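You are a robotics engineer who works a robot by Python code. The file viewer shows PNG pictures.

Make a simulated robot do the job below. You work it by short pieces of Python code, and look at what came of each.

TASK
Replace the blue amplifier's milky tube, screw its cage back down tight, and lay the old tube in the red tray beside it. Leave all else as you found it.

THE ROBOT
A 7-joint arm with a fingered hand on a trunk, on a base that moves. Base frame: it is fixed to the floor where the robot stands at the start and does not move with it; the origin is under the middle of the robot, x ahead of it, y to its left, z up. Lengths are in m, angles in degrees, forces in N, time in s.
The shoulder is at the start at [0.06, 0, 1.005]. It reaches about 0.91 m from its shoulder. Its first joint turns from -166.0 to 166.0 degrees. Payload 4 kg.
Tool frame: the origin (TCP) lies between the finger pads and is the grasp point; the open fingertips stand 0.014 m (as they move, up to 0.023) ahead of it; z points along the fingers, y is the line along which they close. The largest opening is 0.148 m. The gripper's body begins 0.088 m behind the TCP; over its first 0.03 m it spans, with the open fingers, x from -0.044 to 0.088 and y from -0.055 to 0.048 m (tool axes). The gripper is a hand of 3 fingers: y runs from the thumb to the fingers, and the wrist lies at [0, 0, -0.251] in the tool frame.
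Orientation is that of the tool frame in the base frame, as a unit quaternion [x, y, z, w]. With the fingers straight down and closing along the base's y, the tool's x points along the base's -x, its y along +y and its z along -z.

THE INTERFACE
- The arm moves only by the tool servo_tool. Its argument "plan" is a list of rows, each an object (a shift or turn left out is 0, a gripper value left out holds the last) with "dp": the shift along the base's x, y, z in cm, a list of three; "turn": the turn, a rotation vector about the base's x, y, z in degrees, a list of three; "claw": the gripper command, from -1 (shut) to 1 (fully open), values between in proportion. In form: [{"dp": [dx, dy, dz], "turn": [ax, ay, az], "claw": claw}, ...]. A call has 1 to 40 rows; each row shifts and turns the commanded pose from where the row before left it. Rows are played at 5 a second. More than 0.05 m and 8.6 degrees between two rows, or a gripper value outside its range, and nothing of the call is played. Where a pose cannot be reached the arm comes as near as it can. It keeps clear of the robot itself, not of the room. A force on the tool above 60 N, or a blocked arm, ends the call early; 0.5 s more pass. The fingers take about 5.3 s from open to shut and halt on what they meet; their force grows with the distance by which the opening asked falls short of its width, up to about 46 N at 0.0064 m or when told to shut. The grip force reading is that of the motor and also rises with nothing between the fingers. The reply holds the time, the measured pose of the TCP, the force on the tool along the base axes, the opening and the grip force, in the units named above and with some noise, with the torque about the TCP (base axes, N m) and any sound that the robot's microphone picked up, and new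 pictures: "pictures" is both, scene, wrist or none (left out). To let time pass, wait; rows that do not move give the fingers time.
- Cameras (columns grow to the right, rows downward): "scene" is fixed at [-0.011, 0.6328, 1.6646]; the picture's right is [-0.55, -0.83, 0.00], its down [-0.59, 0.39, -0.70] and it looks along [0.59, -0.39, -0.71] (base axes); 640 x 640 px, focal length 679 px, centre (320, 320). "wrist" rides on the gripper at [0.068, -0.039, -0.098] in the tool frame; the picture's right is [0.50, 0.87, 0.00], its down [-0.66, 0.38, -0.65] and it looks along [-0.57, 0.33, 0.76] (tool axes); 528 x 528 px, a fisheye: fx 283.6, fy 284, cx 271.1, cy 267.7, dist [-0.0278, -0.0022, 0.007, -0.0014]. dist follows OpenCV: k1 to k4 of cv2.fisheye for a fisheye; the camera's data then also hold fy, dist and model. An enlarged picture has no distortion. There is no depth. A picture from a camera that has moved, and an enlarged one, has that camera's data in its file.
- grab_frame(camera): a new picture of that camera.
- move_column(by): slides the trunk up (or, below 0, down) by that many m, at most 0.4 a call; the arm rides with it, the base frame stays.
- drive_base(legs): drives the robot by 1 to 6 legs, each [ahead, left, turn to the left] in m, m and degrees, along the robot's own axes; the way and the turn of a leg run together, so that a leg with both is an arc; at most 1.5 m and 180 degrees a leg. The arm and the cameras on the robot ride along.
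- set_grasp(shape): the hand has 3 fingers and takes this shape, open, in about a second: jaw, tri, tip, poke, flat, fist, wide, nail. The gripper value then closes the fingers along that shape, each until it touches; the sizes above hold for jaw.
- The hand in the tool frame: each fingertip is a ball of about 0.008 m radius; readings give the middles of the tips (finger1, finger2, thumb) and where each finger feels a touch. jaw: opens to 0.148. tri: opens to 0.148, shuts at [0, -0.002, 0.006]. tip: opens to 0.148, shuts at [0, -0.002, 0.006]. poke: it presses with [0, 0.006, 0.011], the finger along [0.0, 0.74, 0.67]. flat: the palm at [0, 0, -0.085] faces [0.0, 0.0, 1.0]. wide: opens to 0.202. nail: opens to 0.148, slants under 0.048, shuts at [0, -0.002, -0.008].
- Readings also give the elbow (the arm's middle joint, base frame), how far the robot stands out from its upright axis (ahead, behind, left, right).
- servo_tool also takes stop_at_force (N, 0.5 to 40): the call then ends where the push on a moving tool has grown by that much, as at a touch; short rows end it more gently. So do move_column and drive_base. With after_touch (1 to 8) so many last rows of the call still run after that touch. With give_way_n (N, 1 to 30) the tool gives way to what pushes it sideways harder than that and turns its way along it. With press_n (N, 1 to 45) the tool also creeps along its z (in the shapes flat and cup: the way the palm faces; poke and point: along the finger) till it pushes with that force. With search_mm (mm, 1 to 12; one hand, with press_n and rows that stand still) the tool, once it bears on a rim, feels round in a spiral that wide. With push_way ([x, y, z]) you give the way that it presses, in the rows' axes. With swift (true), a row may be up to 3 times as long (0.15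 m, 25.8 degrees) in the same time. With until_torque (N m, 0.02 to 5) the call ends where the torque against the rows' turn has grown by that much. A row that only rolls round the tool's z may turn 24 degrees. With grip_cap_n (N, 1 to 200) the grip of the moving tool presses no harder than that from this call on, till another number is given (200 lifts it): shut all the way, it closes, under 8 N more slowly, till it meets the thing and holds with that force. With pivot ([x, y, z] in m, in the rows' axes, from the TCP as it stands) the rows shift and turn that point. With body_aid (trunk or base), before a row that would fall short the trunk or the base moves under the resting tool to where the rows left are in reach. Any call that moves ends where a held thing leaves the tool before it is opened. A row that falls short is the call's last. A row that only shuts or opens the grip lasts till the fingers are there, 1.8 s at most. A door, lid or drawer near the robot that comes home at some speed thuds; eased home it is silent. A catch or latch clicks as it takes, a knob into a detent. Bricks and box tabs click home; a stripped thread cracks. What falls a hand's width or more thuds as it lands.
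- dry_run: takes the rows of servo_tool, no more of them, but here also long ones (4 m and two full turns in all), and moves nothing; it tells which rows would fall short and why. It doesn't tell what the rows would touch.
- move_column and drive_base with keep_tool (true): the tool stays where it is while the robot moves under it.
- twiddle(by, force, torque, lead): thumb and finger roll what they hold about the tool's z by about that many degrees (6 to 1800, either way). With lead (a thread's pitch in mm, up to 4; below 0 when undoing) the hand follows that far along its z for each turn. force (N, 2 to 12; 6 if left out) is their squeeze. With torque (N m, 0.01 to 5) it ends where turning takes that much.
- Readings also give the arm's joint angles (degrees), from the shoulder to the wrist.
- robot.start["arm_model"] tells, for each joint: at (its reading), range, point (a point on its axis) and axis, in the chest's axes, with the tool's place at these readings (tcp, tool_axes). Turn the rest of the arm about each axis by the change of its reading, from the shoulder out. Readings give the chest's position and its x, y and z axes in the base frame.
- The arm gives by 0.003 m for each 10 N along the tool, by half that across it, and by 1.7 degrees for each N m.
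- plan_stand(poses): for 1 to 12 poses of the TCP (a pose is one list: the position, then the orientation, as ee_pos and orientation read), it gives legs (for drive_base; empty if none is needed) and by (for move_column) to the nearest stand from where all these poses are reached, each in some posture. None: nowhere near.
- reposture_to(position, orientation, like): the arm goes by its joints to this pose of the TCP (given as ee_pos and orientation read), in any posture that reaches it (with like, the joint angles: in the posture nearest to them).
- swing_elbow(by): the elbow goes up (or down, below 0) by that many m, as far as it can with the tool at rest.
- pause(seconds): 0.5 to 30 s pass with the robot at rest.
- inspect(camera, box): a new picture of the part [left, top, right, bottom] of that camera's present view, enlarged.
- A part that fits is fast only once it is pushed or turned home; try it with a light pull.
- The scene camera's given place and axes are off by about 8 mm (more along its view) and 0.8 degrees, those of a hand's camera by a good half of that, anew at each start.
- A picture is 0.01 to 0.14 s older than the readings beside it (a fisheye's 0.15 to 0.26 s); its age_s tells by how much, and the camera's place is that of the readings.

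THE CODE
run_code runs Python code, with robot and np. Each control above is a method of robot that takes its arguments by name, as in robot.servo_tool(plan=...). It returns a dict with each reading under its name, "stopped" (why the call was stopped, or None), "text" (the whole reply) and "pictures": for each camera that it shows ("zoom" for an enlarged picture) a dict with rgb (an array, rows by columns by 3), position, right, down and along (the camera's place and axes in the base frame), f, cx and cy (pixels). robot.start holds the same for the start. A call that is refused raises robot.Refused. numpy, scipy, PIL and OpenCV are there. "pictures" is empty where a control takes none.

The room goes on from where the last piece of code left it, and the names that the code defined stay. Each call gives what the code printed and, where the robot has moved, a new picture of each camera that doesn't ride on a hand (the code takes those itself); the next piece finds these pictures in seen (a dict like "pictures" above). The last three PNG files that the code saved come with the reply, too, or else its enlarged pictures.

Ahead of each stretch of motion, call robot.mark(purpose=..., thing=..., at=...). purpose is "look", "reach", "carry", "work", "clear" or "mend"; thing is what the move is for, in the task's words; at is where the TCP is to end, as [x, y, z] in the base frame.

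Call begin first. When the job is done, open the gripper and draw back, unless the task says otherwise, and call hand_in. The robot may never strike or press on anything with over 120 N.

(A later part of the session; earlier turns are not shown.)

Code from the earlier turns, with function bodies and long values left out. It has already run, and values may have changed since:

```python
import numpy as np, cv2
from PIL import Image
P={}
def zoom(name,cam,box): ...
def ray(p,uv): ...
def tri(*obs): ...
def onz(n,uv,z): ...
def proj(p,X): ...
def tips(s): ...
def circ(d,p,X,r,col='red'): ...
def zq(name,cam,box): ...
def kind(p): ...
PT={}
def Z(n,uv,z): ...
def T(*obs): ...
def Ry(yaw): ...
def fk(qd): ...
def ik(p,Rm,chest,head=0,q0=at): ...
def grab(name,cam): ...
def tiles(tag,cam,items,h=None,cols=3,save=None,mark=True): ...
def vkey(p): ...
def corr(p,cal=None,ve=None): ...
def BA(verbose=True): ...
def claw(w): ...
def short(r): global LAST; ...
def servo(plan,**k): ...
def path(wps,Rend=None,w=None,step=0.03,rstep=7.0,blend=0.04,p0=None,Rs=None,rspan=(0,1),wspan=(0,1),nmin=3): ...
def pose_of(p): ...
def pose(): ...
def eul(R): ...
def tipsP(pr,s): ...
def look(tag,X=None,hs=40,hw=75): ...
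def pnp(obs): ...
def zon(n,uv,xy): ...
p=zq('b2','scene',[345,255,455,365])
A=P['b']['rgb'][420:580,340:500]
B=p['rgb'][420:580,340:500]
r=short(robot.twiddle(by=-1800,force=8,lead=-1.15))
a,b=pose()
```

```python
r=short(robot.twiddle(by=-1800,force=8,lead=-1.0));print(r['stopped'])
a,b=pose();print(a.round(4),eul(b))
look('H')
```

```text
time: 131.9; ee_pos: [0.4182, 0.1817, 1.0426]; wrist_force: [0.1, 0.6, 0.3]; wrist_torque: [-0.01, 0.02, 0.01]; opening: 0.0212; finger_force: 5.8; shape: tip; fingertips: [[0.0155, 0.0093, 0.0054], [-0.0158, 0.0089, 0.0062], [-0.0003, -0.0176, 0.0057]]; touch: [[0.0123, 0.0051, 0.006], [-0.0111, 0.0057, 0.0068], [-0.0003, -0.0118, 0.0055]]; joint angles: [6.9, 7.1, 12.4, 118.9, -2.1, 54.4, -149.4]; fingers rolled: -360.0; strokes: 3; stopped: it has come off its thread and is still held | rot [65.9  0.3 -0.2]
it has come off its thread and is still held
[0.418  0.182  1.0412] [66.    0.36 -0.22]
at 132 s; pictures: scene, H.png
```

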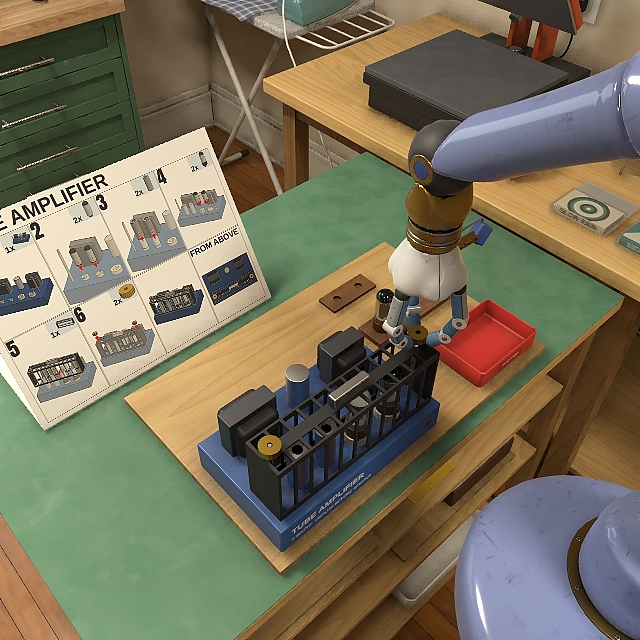

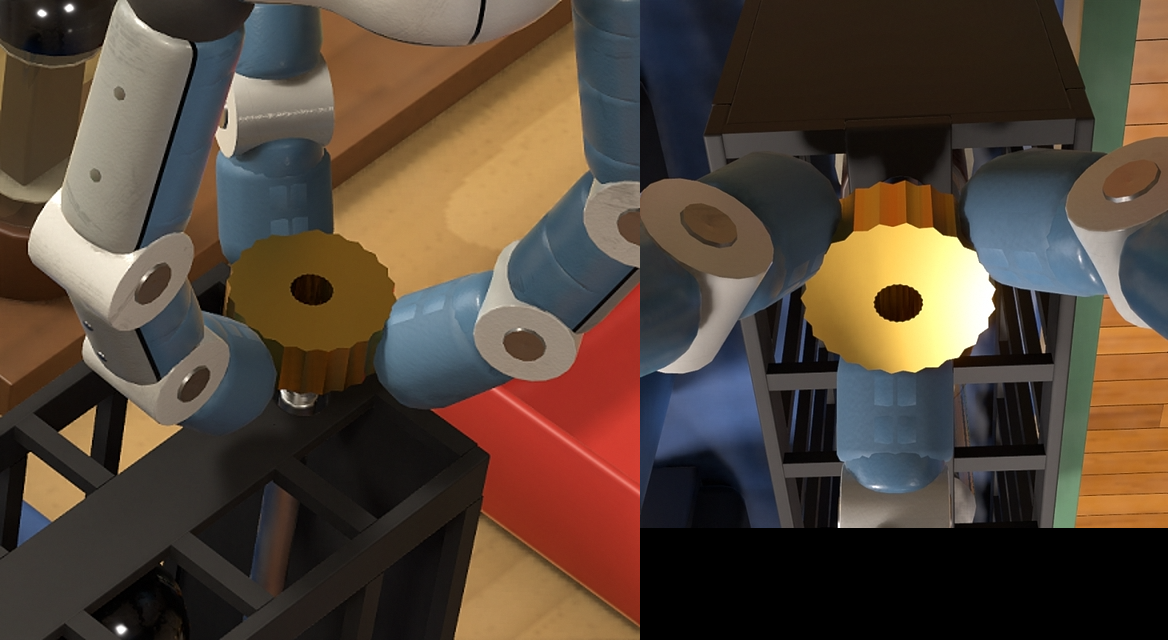

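```python
P['refRw']=P['Hw'];P['refRs']=P['Hs'];refR=pose()
print('nut top now',zon('Hs',(312,289),PT['nutR']))
h=PT['holeS'];p0,Rs=pose()
robot.mark(purpose='carry',thing="the cage's right thumb nut",at=[float(h[0]),float(h[1]),0.879])
r=servo([{'dp':[0,0,0.3]},{'dp':[0,0,0.6]}]+path([p0+[0,0,0.05],[h[0]-0.03,h[1]+0.01,1.05],[h[0],h[1],0.97],[h[0],h[1],0.90]],Ry(45),p0=p0+[0,0,0.009],Rs=Ry(66),step=0.03,rspan=(0.1,0.9)))
a,b=pose();print(a.round(4),eul(b))
look('I')
tiles('J','scene',[('nutR',PT['nutR']-[0,0,0.008])],h=27,mark=False)
```

```text
nut top now [0.4192 0.1829 1.0405]
time: 136.0; ee_pos: [0.6852, 0.0742, 0.9004]; wrist_force: [0.5, 0.1, -1.0]; wrist_torque: [0.02, -0.01, 0.02]; opening: 0.0219; finger_force: 32.4; shape: tip; fingertips: [[0.0132, 0.0086, 0.0038], [-0.0143, 0.0079, 0.0047], [0.0002, -0.0176, 0.0054]]; touch: [[0.0114, 0.0047, 0.005], [-0.0104, 0.0056, 0.0049], [-0.0005, -0.0123, 0.0052]]; joint angles: [9.6, 63.6, 5.8, 48.9, -5.7, 67.9, -140.1]; joints allow a turn about the tool's z of: [330.0, -40.0] | rot [45.3  0.2 -0.1]
[0.6851 0.0736 0.9003] [45.35  0.31 -0.09]
JnutR [319. 322.]
at 136 s; pictures: scene, I.png, J.png
```

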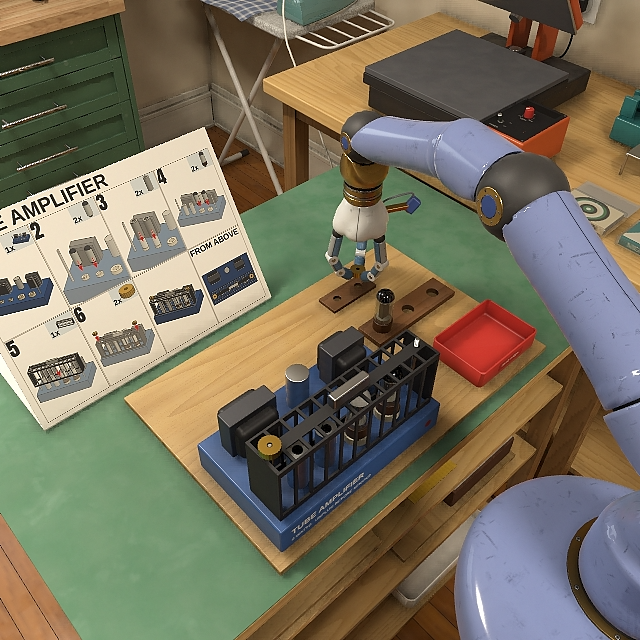

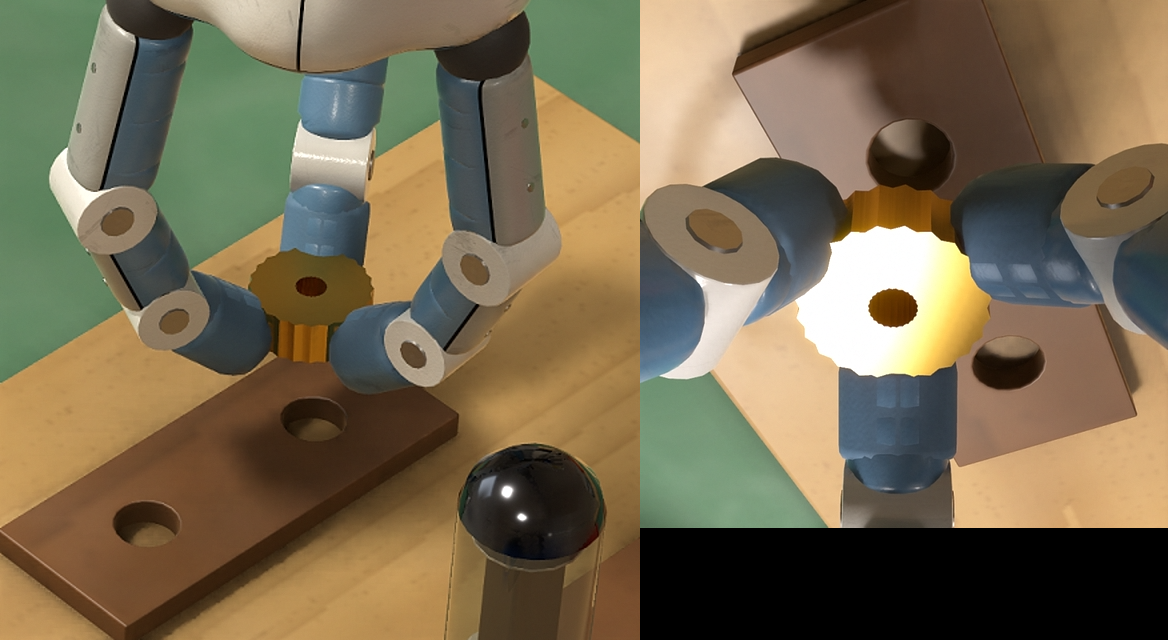

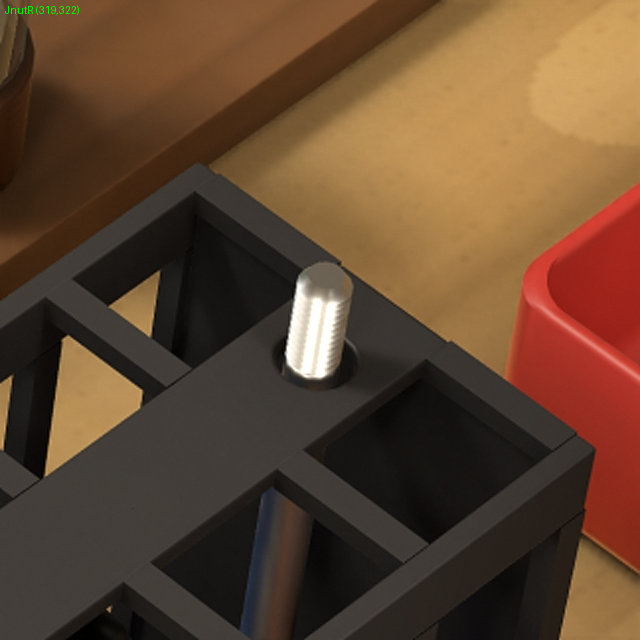

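```python
N=T(('Is',(310,286)),('Iw',(253,308)));Hh=T(('Is',(314,419)),('Iw',(271,155)));H2=T(('Is',(147,524)),('Iw',(368,362)))
print(N,Hh,H2, N[0]-a)
print('hole dia',np.linalg.norm(Z('Iw',(227,155),Hh[0][2])-Z('Iw',(315,155),Hh[0][2])))
print('nut thick',zon('Is',(306,326),N[0]+np.array([-0.78,0.62,0])*0.013),zon('Is',(305,362),N[0]+np.array([-0.78,0.62,0])*0.013))
print('stud top',zon('JnutR',(325,276),PT['nutR']),'cage hole',Z('JnutR',(316,360),1.0164))
```

```text
(array([0.6872, 0.0737, 0.9007]), [0.6, 0.6]) (array([0.684 , 0.0723, 0.8641]), [1.0, 1.0]) (array([0.6767, 0.1216, 0.8636]), [1.0, 1.0]) [0.00206894 0.00010844 0.00042062]
hole dia 0.014261837188805583
nut thick [0.6775 0.0824 0.9011] [0.6774 0.0821 0.891 ]
stud top [0.4188 0.1826 1.0293] cage hole [0.4183 0.1825 1.0164]
at 136 s; pictures: none, as the robot has not moved
```

```python
mid=(Hh[0]+H2[0])/2
d=mid-N[0];p0,Rs=pose()
robot.mark(purpose='carry',thing="the cage's right thumb nut",at=[float(p0[0]+d[0]),float(p0[1]+d[1]),0.879])
rows=path([p0+[d[0],d[1],-0.015]],p0=p0,step=0.01)+[{'dp':[0,0,-0.12]}]*9
r=servo(rows,stop_at_force=2.5,grip_cap_n=12)
a,b=pose();print(a.round(4),eul(b))
look('I')
```

```text
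time: 138.6; ee_pos: [0.6755, 0.0965, 0.8837]; wrist_force: [-0.6, 0.2, 1.2]; wrist_torque: [-0.02, -0.03, -0.04]; opening: 0.0208; finger_force: 10.6; shape: tip; fingertips: [[0.0159, 0.0069, 0.0054], [-0.0151, 0.0071, 0.0052], [-0.0004, -0.0191, 0.0061]]; touch: [[0.0114, 0.0047, 0.005], [-0.011, 0.0048, 0.006], [0.0004, -0.0147, 0.0064]]; joint angles: [7.8, 62.2, 5.8, 54.9, -6.0, 63.3, -137.6]; joints allow a turn about the tool's z of: [330.0, -40.0]; stopped in row 9: the force on the tool changed by as much as was asked; the commanded pose now lies on the row's line, as far along as the tool got | rot [45.3  0.1 -0.1]
[0.6764 0.0983 0.8822] [45.33  0.2  -0.11]
at 139 s; pictures: scene, I.png
```

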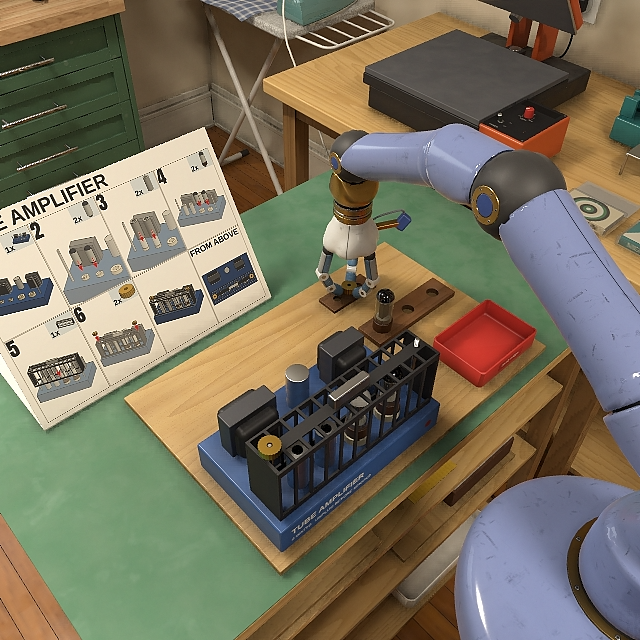

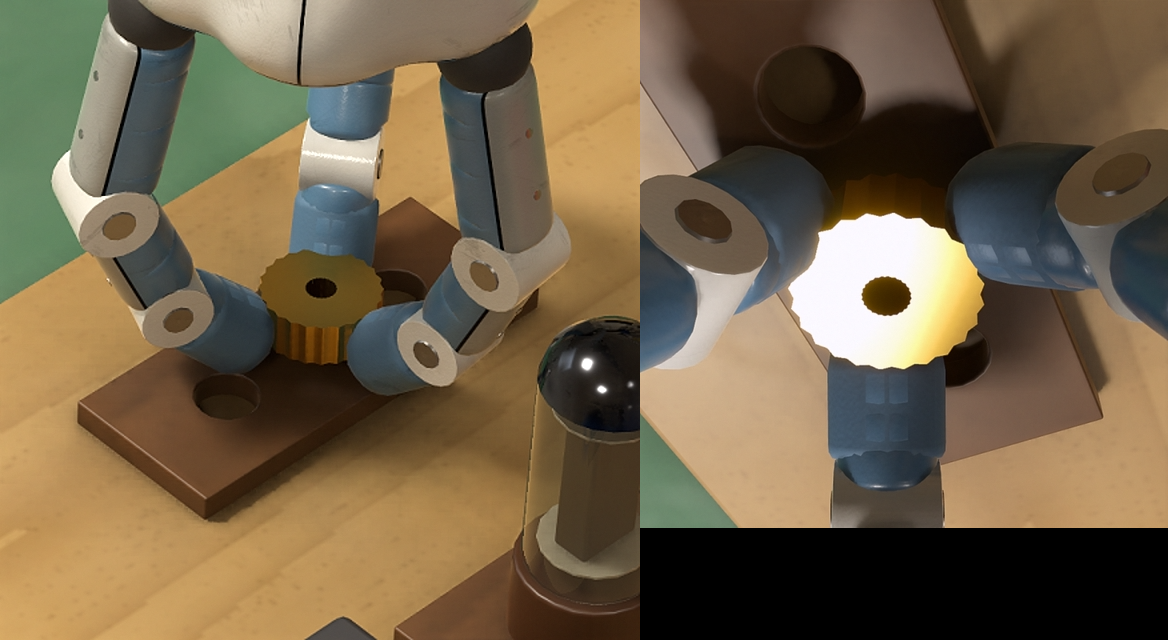

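```python
N=T(('Is',(320,288)),('Iw',(247,296)));print(N)
print('corner',T(('Is',(206,502)),('Iw',(461,417))), 'holeS',T(('Is',(393,290)),('Iw',(170,96))))
print(Z('Is',(226,397),0.8667))
```

```text
(array([0.6789, 0.0971, 0.8813]), [0.5, 0.5])
corner (array([0.6524, 0.1446, 0.865 ]), [0.1, 0.1]) holeS (array([0.6833, 0.0737, 0.8659]), [0.5, 0.5])
[0.6751 0.124  0.8667]
at 139 s; pictures: none, as the robot has not moved
```

```python
r=servo([{'dp':[0,0,-0.08]}]*4,stop_at_force=4)
a,b=pose();print(a.round(4),eul(b))
look('I')
```

```text
time: 139.9; ee_pos: [0.6756, 0.0962, 0.8835]; wrist_force: [0.6, -0.4, 0.6]; wrist_torque: [-0.02, 0.0, 0.01]; opening: 0.0216; finger_force: 12.1; shape: tip; fingertips: [[0.015, 0.0073, 0.0044], [-0.0151, 0.0071, 0.0052], [-0.0004, -0.0191, 0.0061]]; touch: [[0.0126, 0.004, 0.0052], [-0.0103, 0.0031, 0.0048], [-0.0001, -0.0144, 0.0063]]; joint angles: [7.8, 62.3, 5.9, 54.8, -6.0, 63.3, -137.6]; joints allow a turn about the tool's z of: [330.0, -40.0]; stopped in row 4: the force on the tool changed by as much as was asked; the commanded pose now lies on the row's line, as far along as the tool got | rot [45.3  0.1 -0.1]
[0.6765 0.098  0.882 ] [45.34  0.21 -0.09]
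at 140 s; pictures: scene, I.png
```

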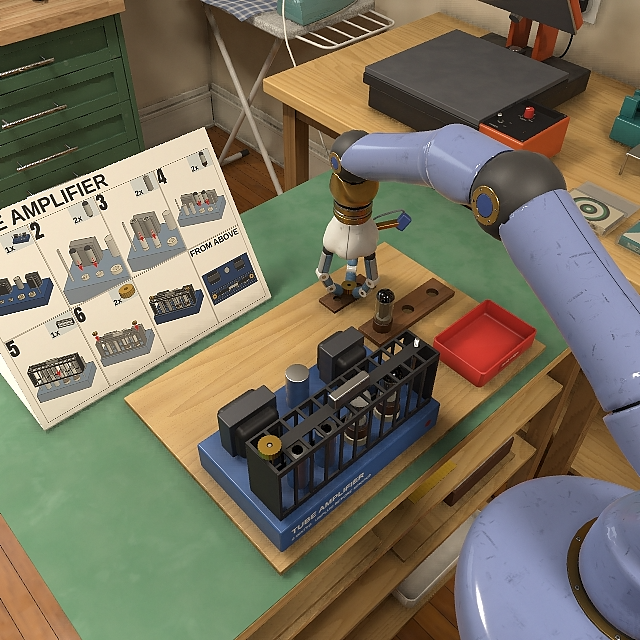

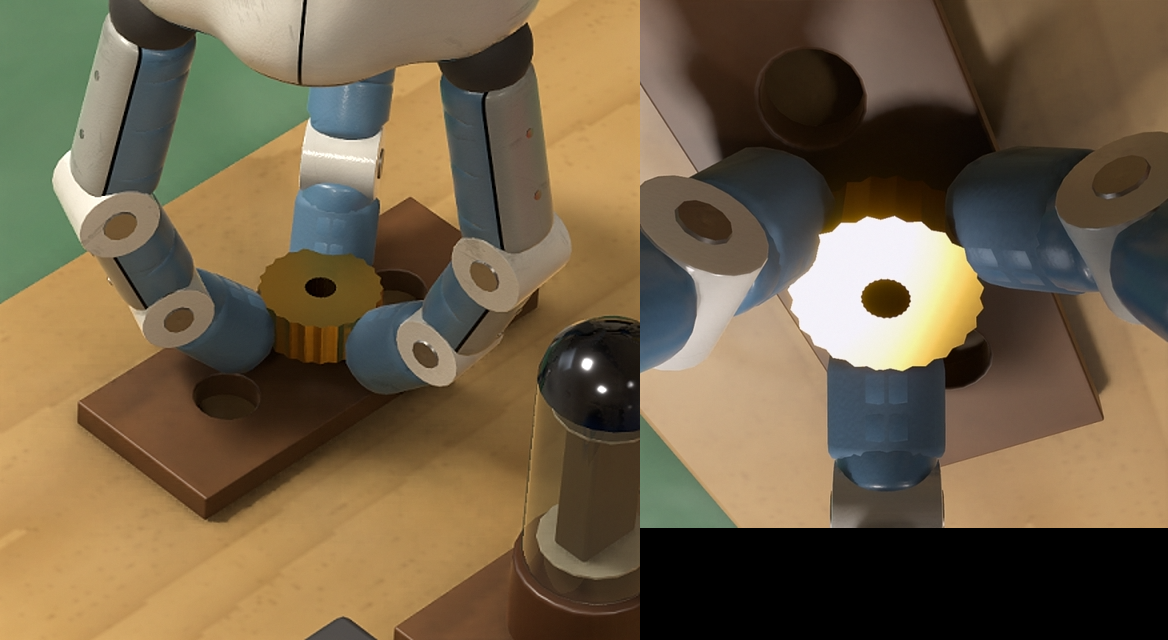

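```python
parkR=pose()
robot.mark(purpose='clear',thing="the cage's right thumb nut",at=[0.676,0.097,0.93])
r=servo([{'claw':claw(0.040)}])
n=PT['nutL'];p0,Rs=pose()
robot.mark(purpose='reach',thing="the cage's left thumb nut",at=[float(v) for v in n])
r=servo(path([p0+[0,0,0.10],[0.58,0.22,1.07],[n[0],n[1],1.09],[n[0],n[1],n[2]+0.022]],p0=p0,step=0.035))
a,b=pose();print(a.round(4),eul(b))
look('K',n)
tiles('J','scene',[('park',N[0])],h=27,mark=False)
```

```text
time: 141.4; ee_pos: [0.6756, 0.0962, 0.8832]; wrist_force: [0.5, -0.2, 1.0]; mean force: [-0.02, -0.01, 0.92]; wrist_torque: [-0.05, -0.01, 0.0]; opening: 0.0426; finger_force: 12.7; shape: tip; fingertips: [[0.0227, 0.0125, 0.0045], [-0.0223, 0.0137, 0.0049], [0.0003, -0.0297, 0.0053]]; joint angles: [7.8, 62.3, 5.9, 54.8, -6.0, 63.3, -137.7]; joints allow a turn about the tool's z of: [330.0, -40.0] | rot [45.3  0.2 -0.1]
time: 145.6; ee_pos: [0.3804, 0.4236, 1.0547]; wrist_force: [0.4, 0.7, 0.2]; wrist_torque: [-0.01, 0.0, -0.01]; opening: 0.0385; finger_force: 0.0; shape: tip; fingertips: [[0.0242, 0.014, 0.0065], [-0.0239, 0.0144, 0.0065], [-0.0004, -0.0274, 0.0059]]; joint angles: [-23.5, 16.0, 19.5, 105.5, -5.9, 59.8, -89.9]; joints allow a turn about the tool's z of: [320.0, -130.0] | rot [45.2  0.5 -0.1]
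[0.3807 0.4233 1.0528] [45.15  0.41 -0.06]
Jpark [322. 322.]
at 146 s; pictures: scene, K.png, J.png
```

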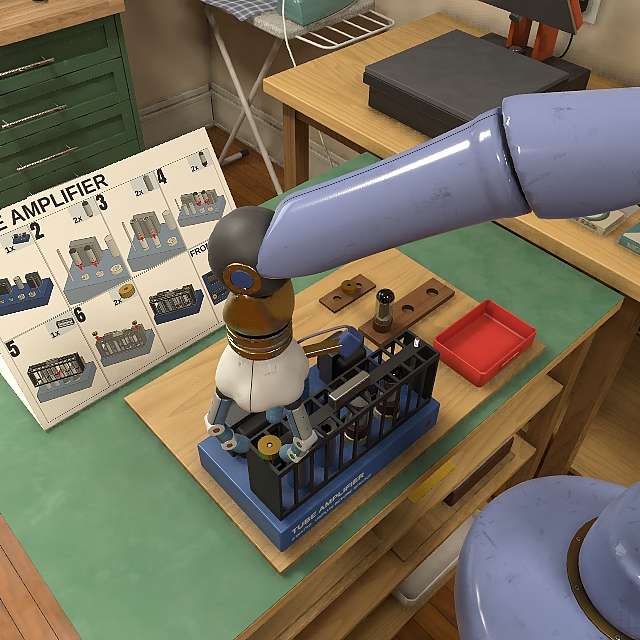

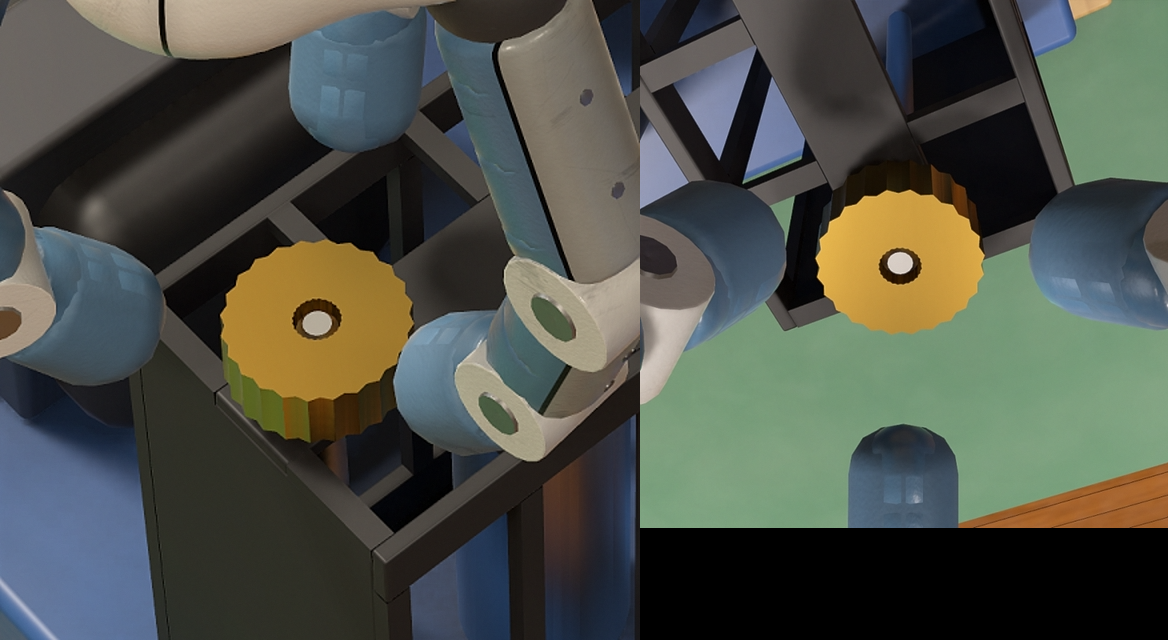

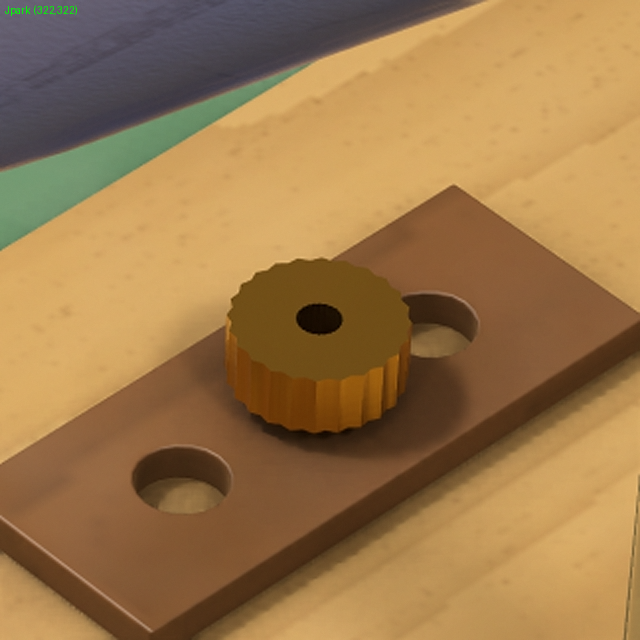

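```python
nw=Z('Kw',(260,266),1.030);print(nw,Z('Ks',(317,319),1.030),nw-a)
PT['parkR']=Z('Jpark',(319,319),0.8813);print(PT['parkR'])
p0,Rs=pose()
r=servo(path([[nw[0],nw[1],1.0315]],p0=p0,step=0.008),stop_at_force=5)
a,b=pose();print(a.round(4),eul(b))
look('K')
if r['stopped'] is None:
    robot.mark(purpose='work',thing="the cage's left thumb nut",at=[float(n[0]),float(n[1]),1.04])
    r=short(robot.twiddle(by=-1800,force=10,lead=-1.0))
    a,b=pose();print(a.round(4),eul(b))
    look('L')
```

```text
[0.3818 0.4212 1.03  ] [0.382 0.423 1.03 ] [ 0.00107219 -0.00207219 -0.02278349]
[0.6797 0.0971 0.8813]
time: 147.1; ee_pos: [0.3801, 0.4217, 1.0328]; wrist_force: [-1.5, 0.1, 3.9]; wrist_torque: [-0.02, 0.14, 0.0]; opening: 0.0392; finger_force: 0.1; shape: tip; fingertips: [[0.0242, 0.014, 0.0065], [-0.0239, 0.0144, 0.0065], [-0.0004, -0.0274, 0.0059]]; touch: [[0.0229, 0.014, 0.014], -, -]; joint angles: [-23.5, 17.7, 19.3, 107.4, -6.6, 56.5, -89.5]; joints allow a turn about the tool's z of: [320.0, -130.0] | rot [45.2  0.5 -0.1]
[0.3819 0.4221 1.0314] [45.26  0.52 -0.13]
time: 213.3; ee_pos: [0.3817, 0.4239, 1.0361]; wrist_force: [0.7, -0.7, 1.0]; mean force: [-0.28, -0.36, -0.31]; wrist_torque: [0.0, 0.01, 0.01]; opening: 0.05; finger_force: 0.1; shape: tip; fingertips: [[0.0281, 0.0162, 0.0056], [-0.0284, 0.0157, 0.0058], [-0.0002, -0.0324, 0.0058]]; joint angles: [14.3, 36.0, 73.1, 106.6, -37.1, 67.1, -172.8]; fingers rolled: -831.0; strokes: 7 | rot [154.7   0.7   0. ]
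[0.3816 0.4238 1.0341] [154.73   0.78  -0.22]
at 213 s; pictures: scene, K.png, L.png
```

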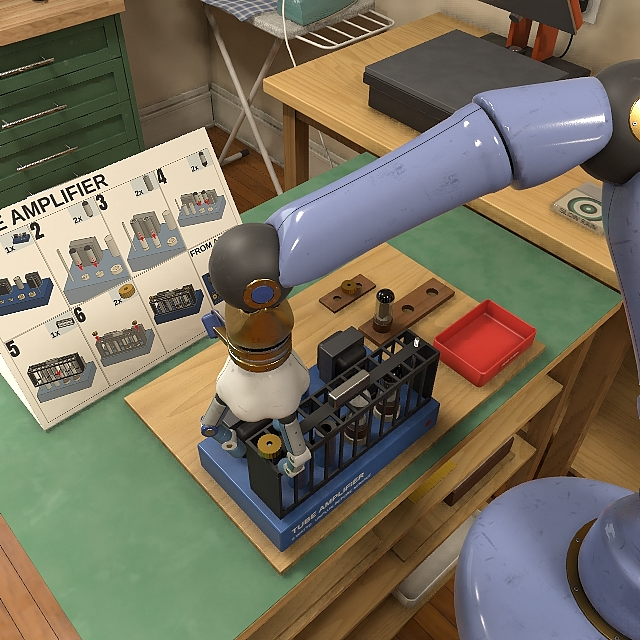

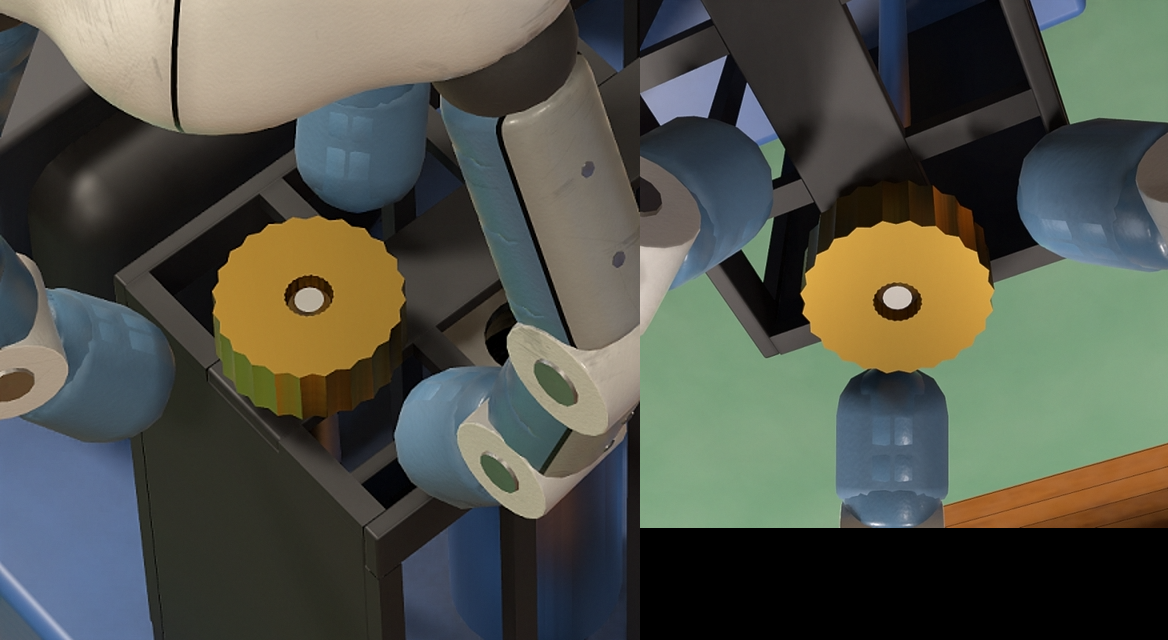

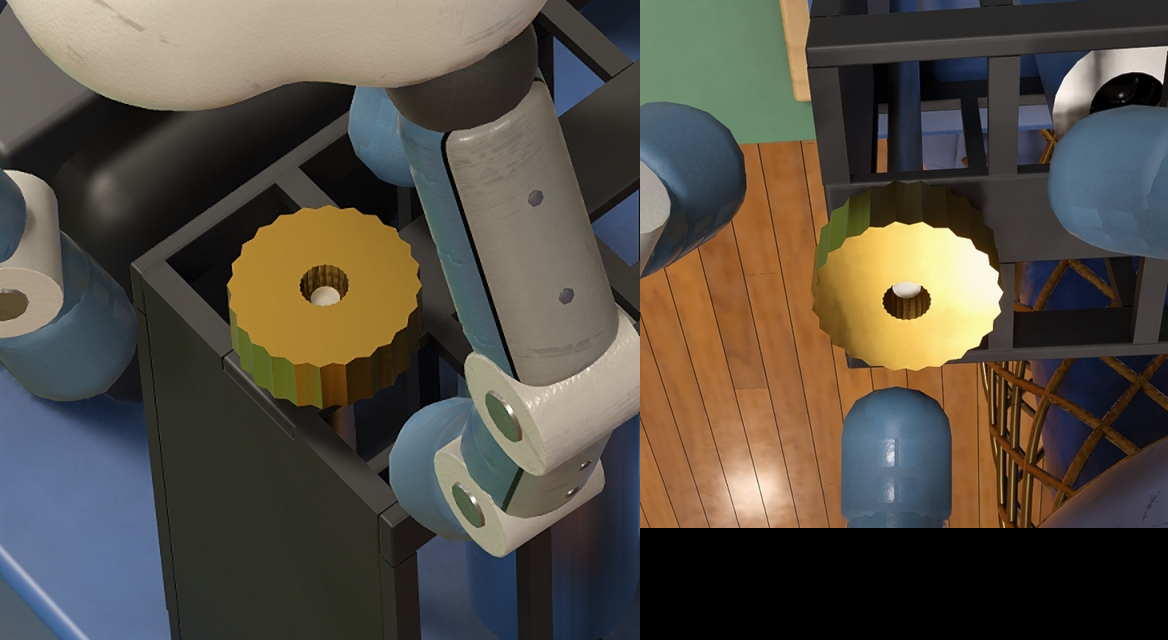

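```python
print(zon('Ls',(324,286),PT['nutL']))
r=short(robot.twiddle(by=-1800,force=8,lead=-1.0))
a,b=pose();print(a.round(4),eul(b))
look('L')
```

```text
[0.3818 0.4232 1.0326]
time: 263.3; ee_pos: [0.3805, 0.4236, 1.0434]; wrist_force: [-0.8, 0.0, -0.8]; wrist_torque: [0.02, -0.03, -0.01]; opening: 0.0227; finger_force: 5.6; shape: tip; fingertips: [[0.0157, 0.0084, 0.0058], [-0.0158, 0.0081, 0.005], [-0.0001, -0.0178, 0.0045]]; touch: [[0.0113, 0.0045, 0.0057], [-0.0117, 0.007, 0.0056], [0.0009, -0.0133, 0.0054]]; joint angles: [17.0, 39.8, 79.3, 106.2, -41.1, 71.2, -169.4]; fingers rolled: -720.0; strokes: 5; stopped: it has come off its thread and is still held | rot [ 1.547e+02  6.000e-01 -1.000e-01]
[0.3813 0.4236 1.0411] [154.79   0.72  -0.2 ]
at 263 s; pictures: scene, L.png
```

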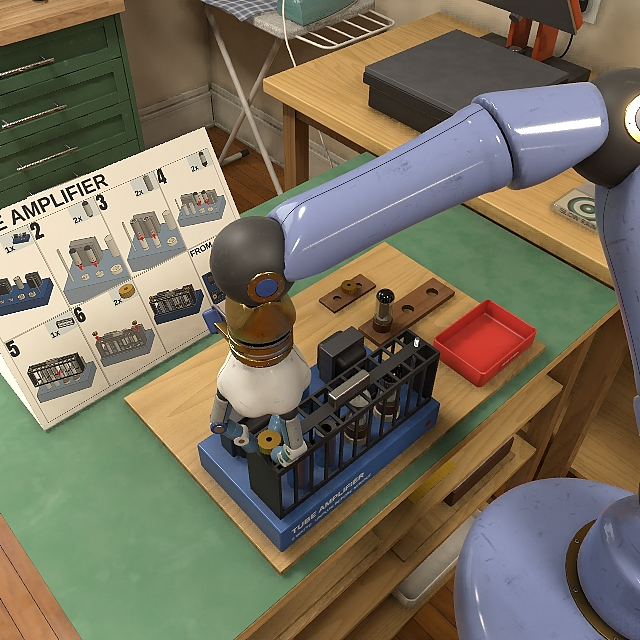

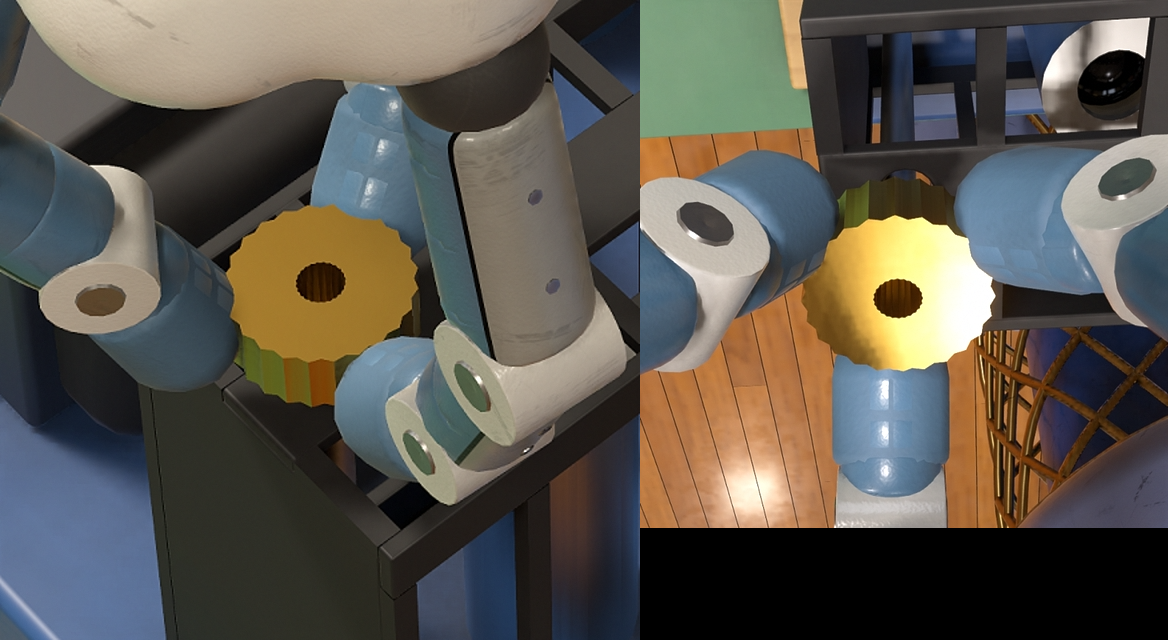

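```python
P['refLw']=P['Lw'];P['refLs']=P['Ls'];refL=pose()
p0,Rs=pose()
robot.mark(purpose='carry',thing="the cage's left thumb nut",at=[0.42,0.58,0.866])
rows=[{'dp':[0,0,0.3]},{'dp':[0,0,0.6]}]+path([p0+[0,0,0.04],[0.42,0.58,1.07],[0.42,0.58,0.885]],Ry(60),p0=p0+[0,0,0.009],Rs=Ry(154.8),step=0.03,rspan=(0.05,0.9))
print(robot.dry_run(plan=rows)['text'])
r=servo(rows,grip_cap_n=12)
if r['stopped'] is None:
    r=servo([{'dp':[0,0,-0.3]}]*4+[{'dp':[0,0,-0.15]}]*16,stop_at_force=3)
a,b=pose();print(a.round(4),eul(b))
look('I')
```

```text
every row is in reach
fingertips at the last pose, as now bent (base frame): [[0.403, 0.569, 0.88], [0.419, 0.597, 0.882], [0.434, 0.57, 0.881]]
time: 267.8; ee_pos: [0.421, 0.5787, 0.886]; wrist_force: [0.0, 0.4, -0.8]; wrist_torque: [-0.01, 0.02, 0.03]; opening: 0.0219; finger_force: 11.6; shape: tip; fingertips: [[0.0157, 0.0084, 0.0058], [-0.0158, 0.0081, 0.005], [0.0006, -0.0169, 0.0045]]; touch: [[0.0113, 0.006, 0.0039], [-0.0095, 0.0066, 0.0055], [0.0008, -0.0114, 0.0052]]; joint angles: [-23.1, 58.1, 44.9, 79.5, -43.4, 59.5, -73.9]; joints allow a turn about the tool's z of: [300.0, -110.0] | rot [60.   0.   0.8]
time: 270.9; ee_pos: [0.4203, 0.579, 0.8652]; wrist_force: [0.2, 0.6, 1.4]; wrist_torque: [-0.01, 0.0, 0.0]; opening: 0.0216; finger_force: 12.3; shape: tip; fingertips: [[0.016, 0.0084, 0.0055], [-0.0148, 0.0081, 0.0048], [0.0006, -0.0169, 0.0045]]; touch: [[0.0122, 0.0046, 0.0059], [-0.0101, 0.0071, 0.0049], [0.0009, -0.0129, 0.0061]]; joint angles: [-23.9, 60.0, 43.5, 79.7, -44.4, 57.3, -73.2]; joints allow a turn about the tool's z of: [300.0, -110.0]; stopped in row 13: the force on the tool changed by as much as was asked; the commanded pose now lies on the row's line, as far along as the tool got | rot [60.   0.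   0.8]
[0.4192 0.5805 0.8648] [ 6.003e+01 -2.000e-02  8.600e-01]
at 271 s; pictures: scene, I.png
```

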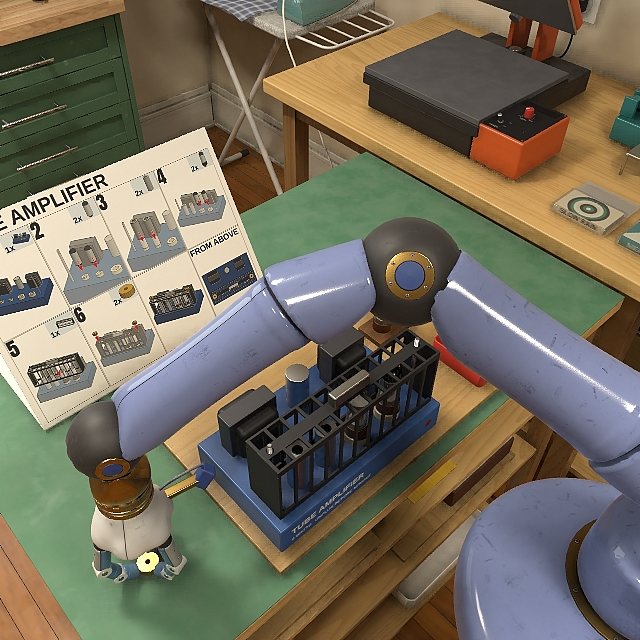

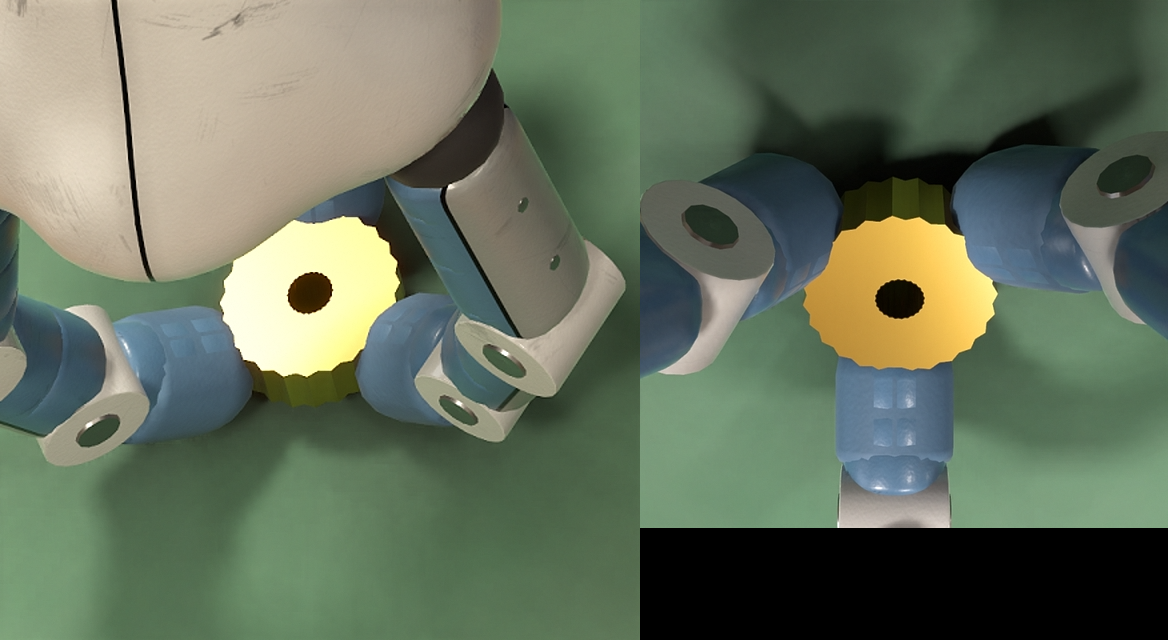

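```python
parkL=pose();NL=T(('Is',(310,293)),('Iw',(260,299)));print(NL)
c0=Z('a',(57,290),1.0164);zt=zon('a',(56,243),c0)[2];print('handle top',zt,[Z('a',uv,zt) for uv in [(16,205),(226,59),(264,92),(56,243)]])
eY=(PT['nutL']-PT['nutR']);eY[2]=0;eY/=np.linalg.norm(eY);eX=np.array([eY[1],-eY[0],0]);ang=np.degrees(np.arctan2(eX[1],eX[0]));HC=(PT['nutL']+PT['nutR'])/2;print(ang,HC)
robot.mark(purpose='clear',thing="the cage's left thumb nut",at=[0.42,0.58,0.92])
r=servo([{'claw':claw(0.040)}])
g=HC+0.005*eX;p0,Rs=pose()
robot.mark(purpose='reach',thing="the cage",at=[float(g[0]),float(g[1]),1.032])
rows=path([p0+[0,0,0.22],[g[0],g[1],1.10],[g[0],g[1],1.06]],Ry(ang-90),p0=p0,Rs=Ry(60),step=0.03,rstep=8,rspan=(0.1,0.95))
for row in rows[2:10]: row['turn'][0]-=0.7/8
print(len(rows));
```

```text
(array([0.4199, 0.5806, 0.8635]), [0.2, 0.2])
handle top 1.0317 [array([0.4034, 0.3312, 1.0317]), array([0.4115, 0.2728, 1.0317]), array([0.3999, 0.2716, 1.0317]), array([0.3911, 0.3299, 1.0317])]
8.739309706642446 [0.40025978 0.3028326  1.03005564]
time: 272.4; ee_pos: [0.4203, 0.5789, 0.8648]; wrist_force: [-0.4, 0.3, -1.1]; mean force: [0.27, 0.18, 1.21]; wrist_torque: [0.02, 0.02, 0.03]; opening: 0.0397; finger_force: 0.1; shape: tip; fingertips: [[0.0195, 0.0114, 0.0023], [-0.0168, 0.0102, 0.0035], [-0.0001, -0.0246, 0.0037]]; joint angles: [-23.9, 60.0, 43.5, 79.7, -44.5, 57.3, -73.2]; joints allow a turn about the tool's z of: [300.0, -110.0] | rot [60.   0.   0.8]
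23
at 272 s; pictures: scene
```

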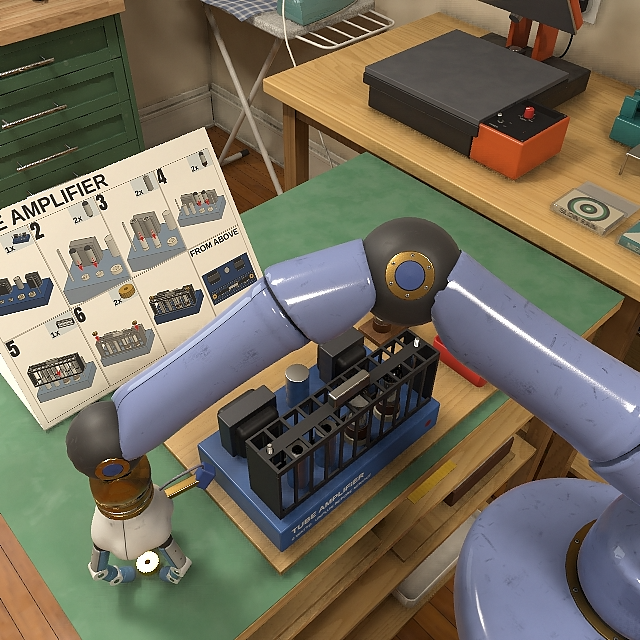

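```python
p0,Rs=pose()
RC=Ry(ang-90)
rows=path([p0+[0,0,0.22],[g[0],g[1],1.10],[g[0],g[1],1.058]],RC,p0=p0,Rs=Rs,step=0.03,rstep=8,rspan=(0.1,0.95))
r=servo(rows)
a,b=pose();print(a.round(4),eul(b))
look('M',HC,hs=70,hw=90)
tiles('J','scene',[('parkL',NL[0]),('nutL',PT['nutL']-[0,0,0.008])],h=27,mark=False)
grab('W3','wrist');
```

```text
time: 277.8; ee_pos: [0.4046, 0.3011, 1.0586]; wrist_force: [-0.6, -0.3, -0.2]; wrist_torque: [0.02, 0.01, 0.01]; opening: 0.0402; finger_force: 0.0; shape: tip; fingertips: [[0.0238, 0.0141, 0.0063], [-0.0246, 0.0143, 0.0058], [0.0001, -0.0276, 0.0058]]; joint angles: [-0.2, 8.1, 24.7, 114.2, -3.6, 58.5, 17.9]; joints allow a turn about the tool's z of: [150.0, -250.0] | rot [-81.4   0.1   0.2]
[0.404  0.3035 1.0575] [-81.39   0.1    0.39]
JparkL [318. 317.]
JnutL [319. 323.]
at 278 s; pictures: scene, M.png, J.png, W3.png
```

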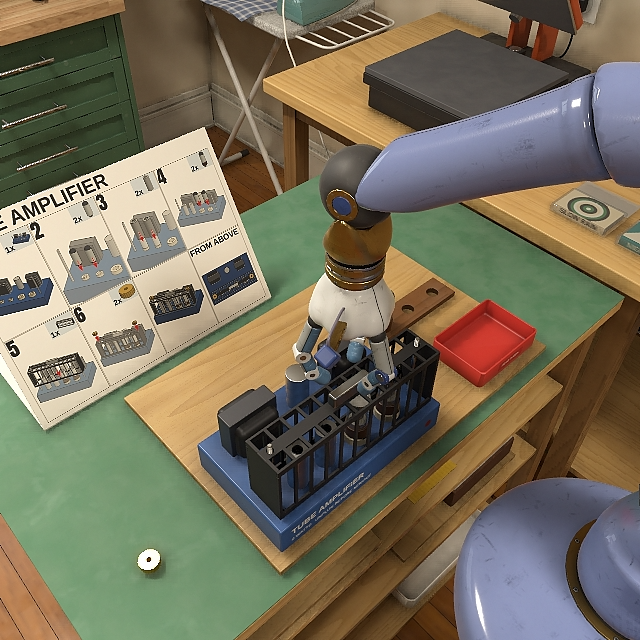

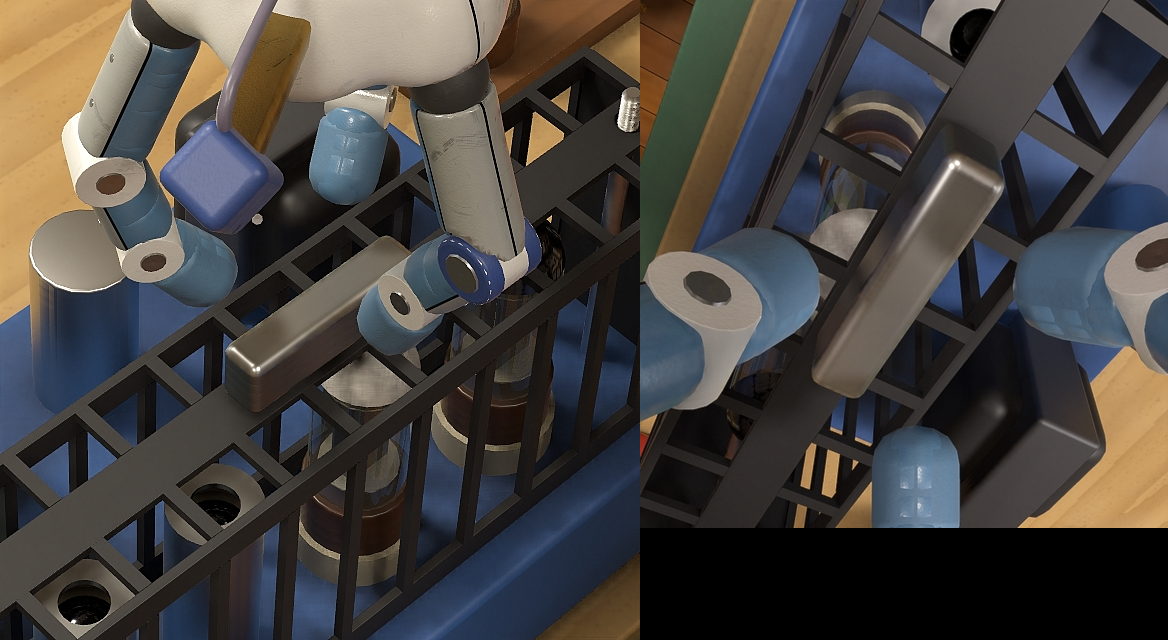

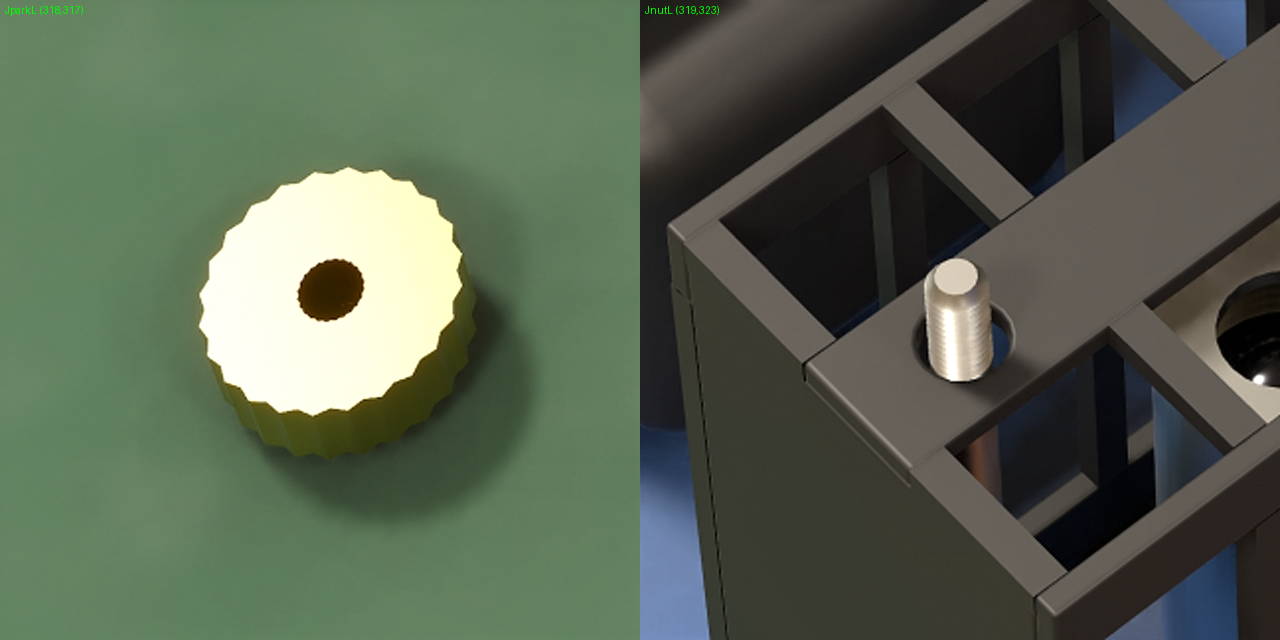

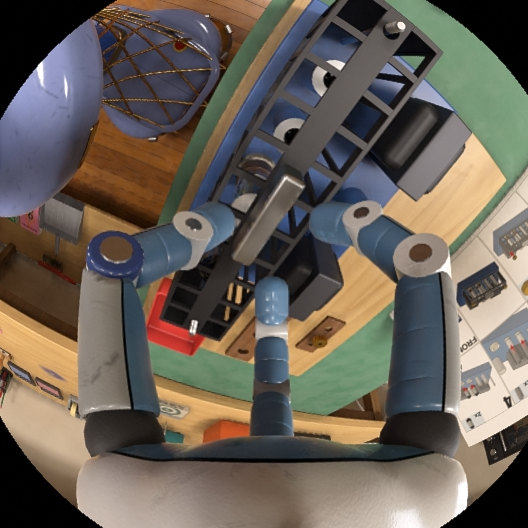

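```python
print([Z('Mw',uv,1.031) for uv in [(313,150),(367,183),(218,400),(170,375)]], Z('W3',(399,27),1.0293),Z('W3',(193,332),1.0293))
hw=np.mean([Z('Mw',uv,1.031) for uv in [(313,150),(367,183),(218,400),(170,375)]],axis=0);print(hw)
g=hw+0.005*eX;p0,Rs=pose()
r=servo(path([[g[0],g[1],1.0325]],p0=p0,step=0.008,w=0.028),stop_at_force=4)
r=servo([{'claw':-1},{},{}],grip_cap_n=30)
a,b=pose();print(a.round(4),eul(b))
look('M',HC,hs=70,hw=90)
tiles('N','scene',[('nutR',PT['nutR']-[0,0,0.008]),('nutL',PT['nutL']-[0,0,0.008])],h=27,mark=False)
grab('W4','wrist');
```

```text
[array([0.3899, 0.3295, 1.031 ]), array([0.4014, 0.331 , 1.031 ]), array([0.4103, 0.2732, 1.031 ]), array([0.398 , 0.2724, 1.031 ])] [0.3797 0.4197 1.0293] [0.4151 0.1906 1.0293]
[0.3999   0.301525 1.031   ]
time: 279.6; ee_pos: [0.4046, 0.301, 1.0337]; wrist_force: [0.1, -0.5, 0.3]; wrist_torque: [-0.03, 0.0, 0.01]; opening: 0.0273; finger_force: 0.1; shape: tip; fingertips: [[0.02, 0.0112, 0.0064], [-0.0188, 0.0114, 0.0058], [-0.0001, -0.0225, 0.006]]; joint angles: [-0.6, 10.4, 24.3, 116.6, -4.9, 53.9, 18.8]; joints allow a turn about the tool's z of: [160.0, -250.0] | rot [-81.2   0.1   0.4]
time: 281.2; ee_pos: [0.4047, 0.3011, 1.0334]; wrist_force: [-0.3, -0.1, 0.2]; mean force: [-0.01, -0.13, 0.15]; wrist_torque: [-0.01, -0.01, 0.03]; opening: 0.0182; finger_force: 21.6; shape: tip; fingertips: [[0.0062, 0.0075, 0.002], [-0.0056, 0.0073, 0.0018], [-0.0005, -0.0159, 0.0055]]; touch: [[0.0041, 0.0023, 0.0024], [-0.0042, 0.003, 0.0032], [0.0002, -0.0106, 0.005]]; joint angles: [-0.6, 10.5, 24.3, 116.6, -4.9, 53.9, 18.8]; joints allow a turn about the tool's z of: [160.0, -250.0] | rot [-81.2   0.3   0.4]
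[0.4061 0.3022 1.0314] [-8.133e+01  3.000e-02  3.500e-01]
NnutR [319. 322.]
NnutL [319. 323.]
at 281 s; pictures: scene, M.png, N.png, W4.png
```

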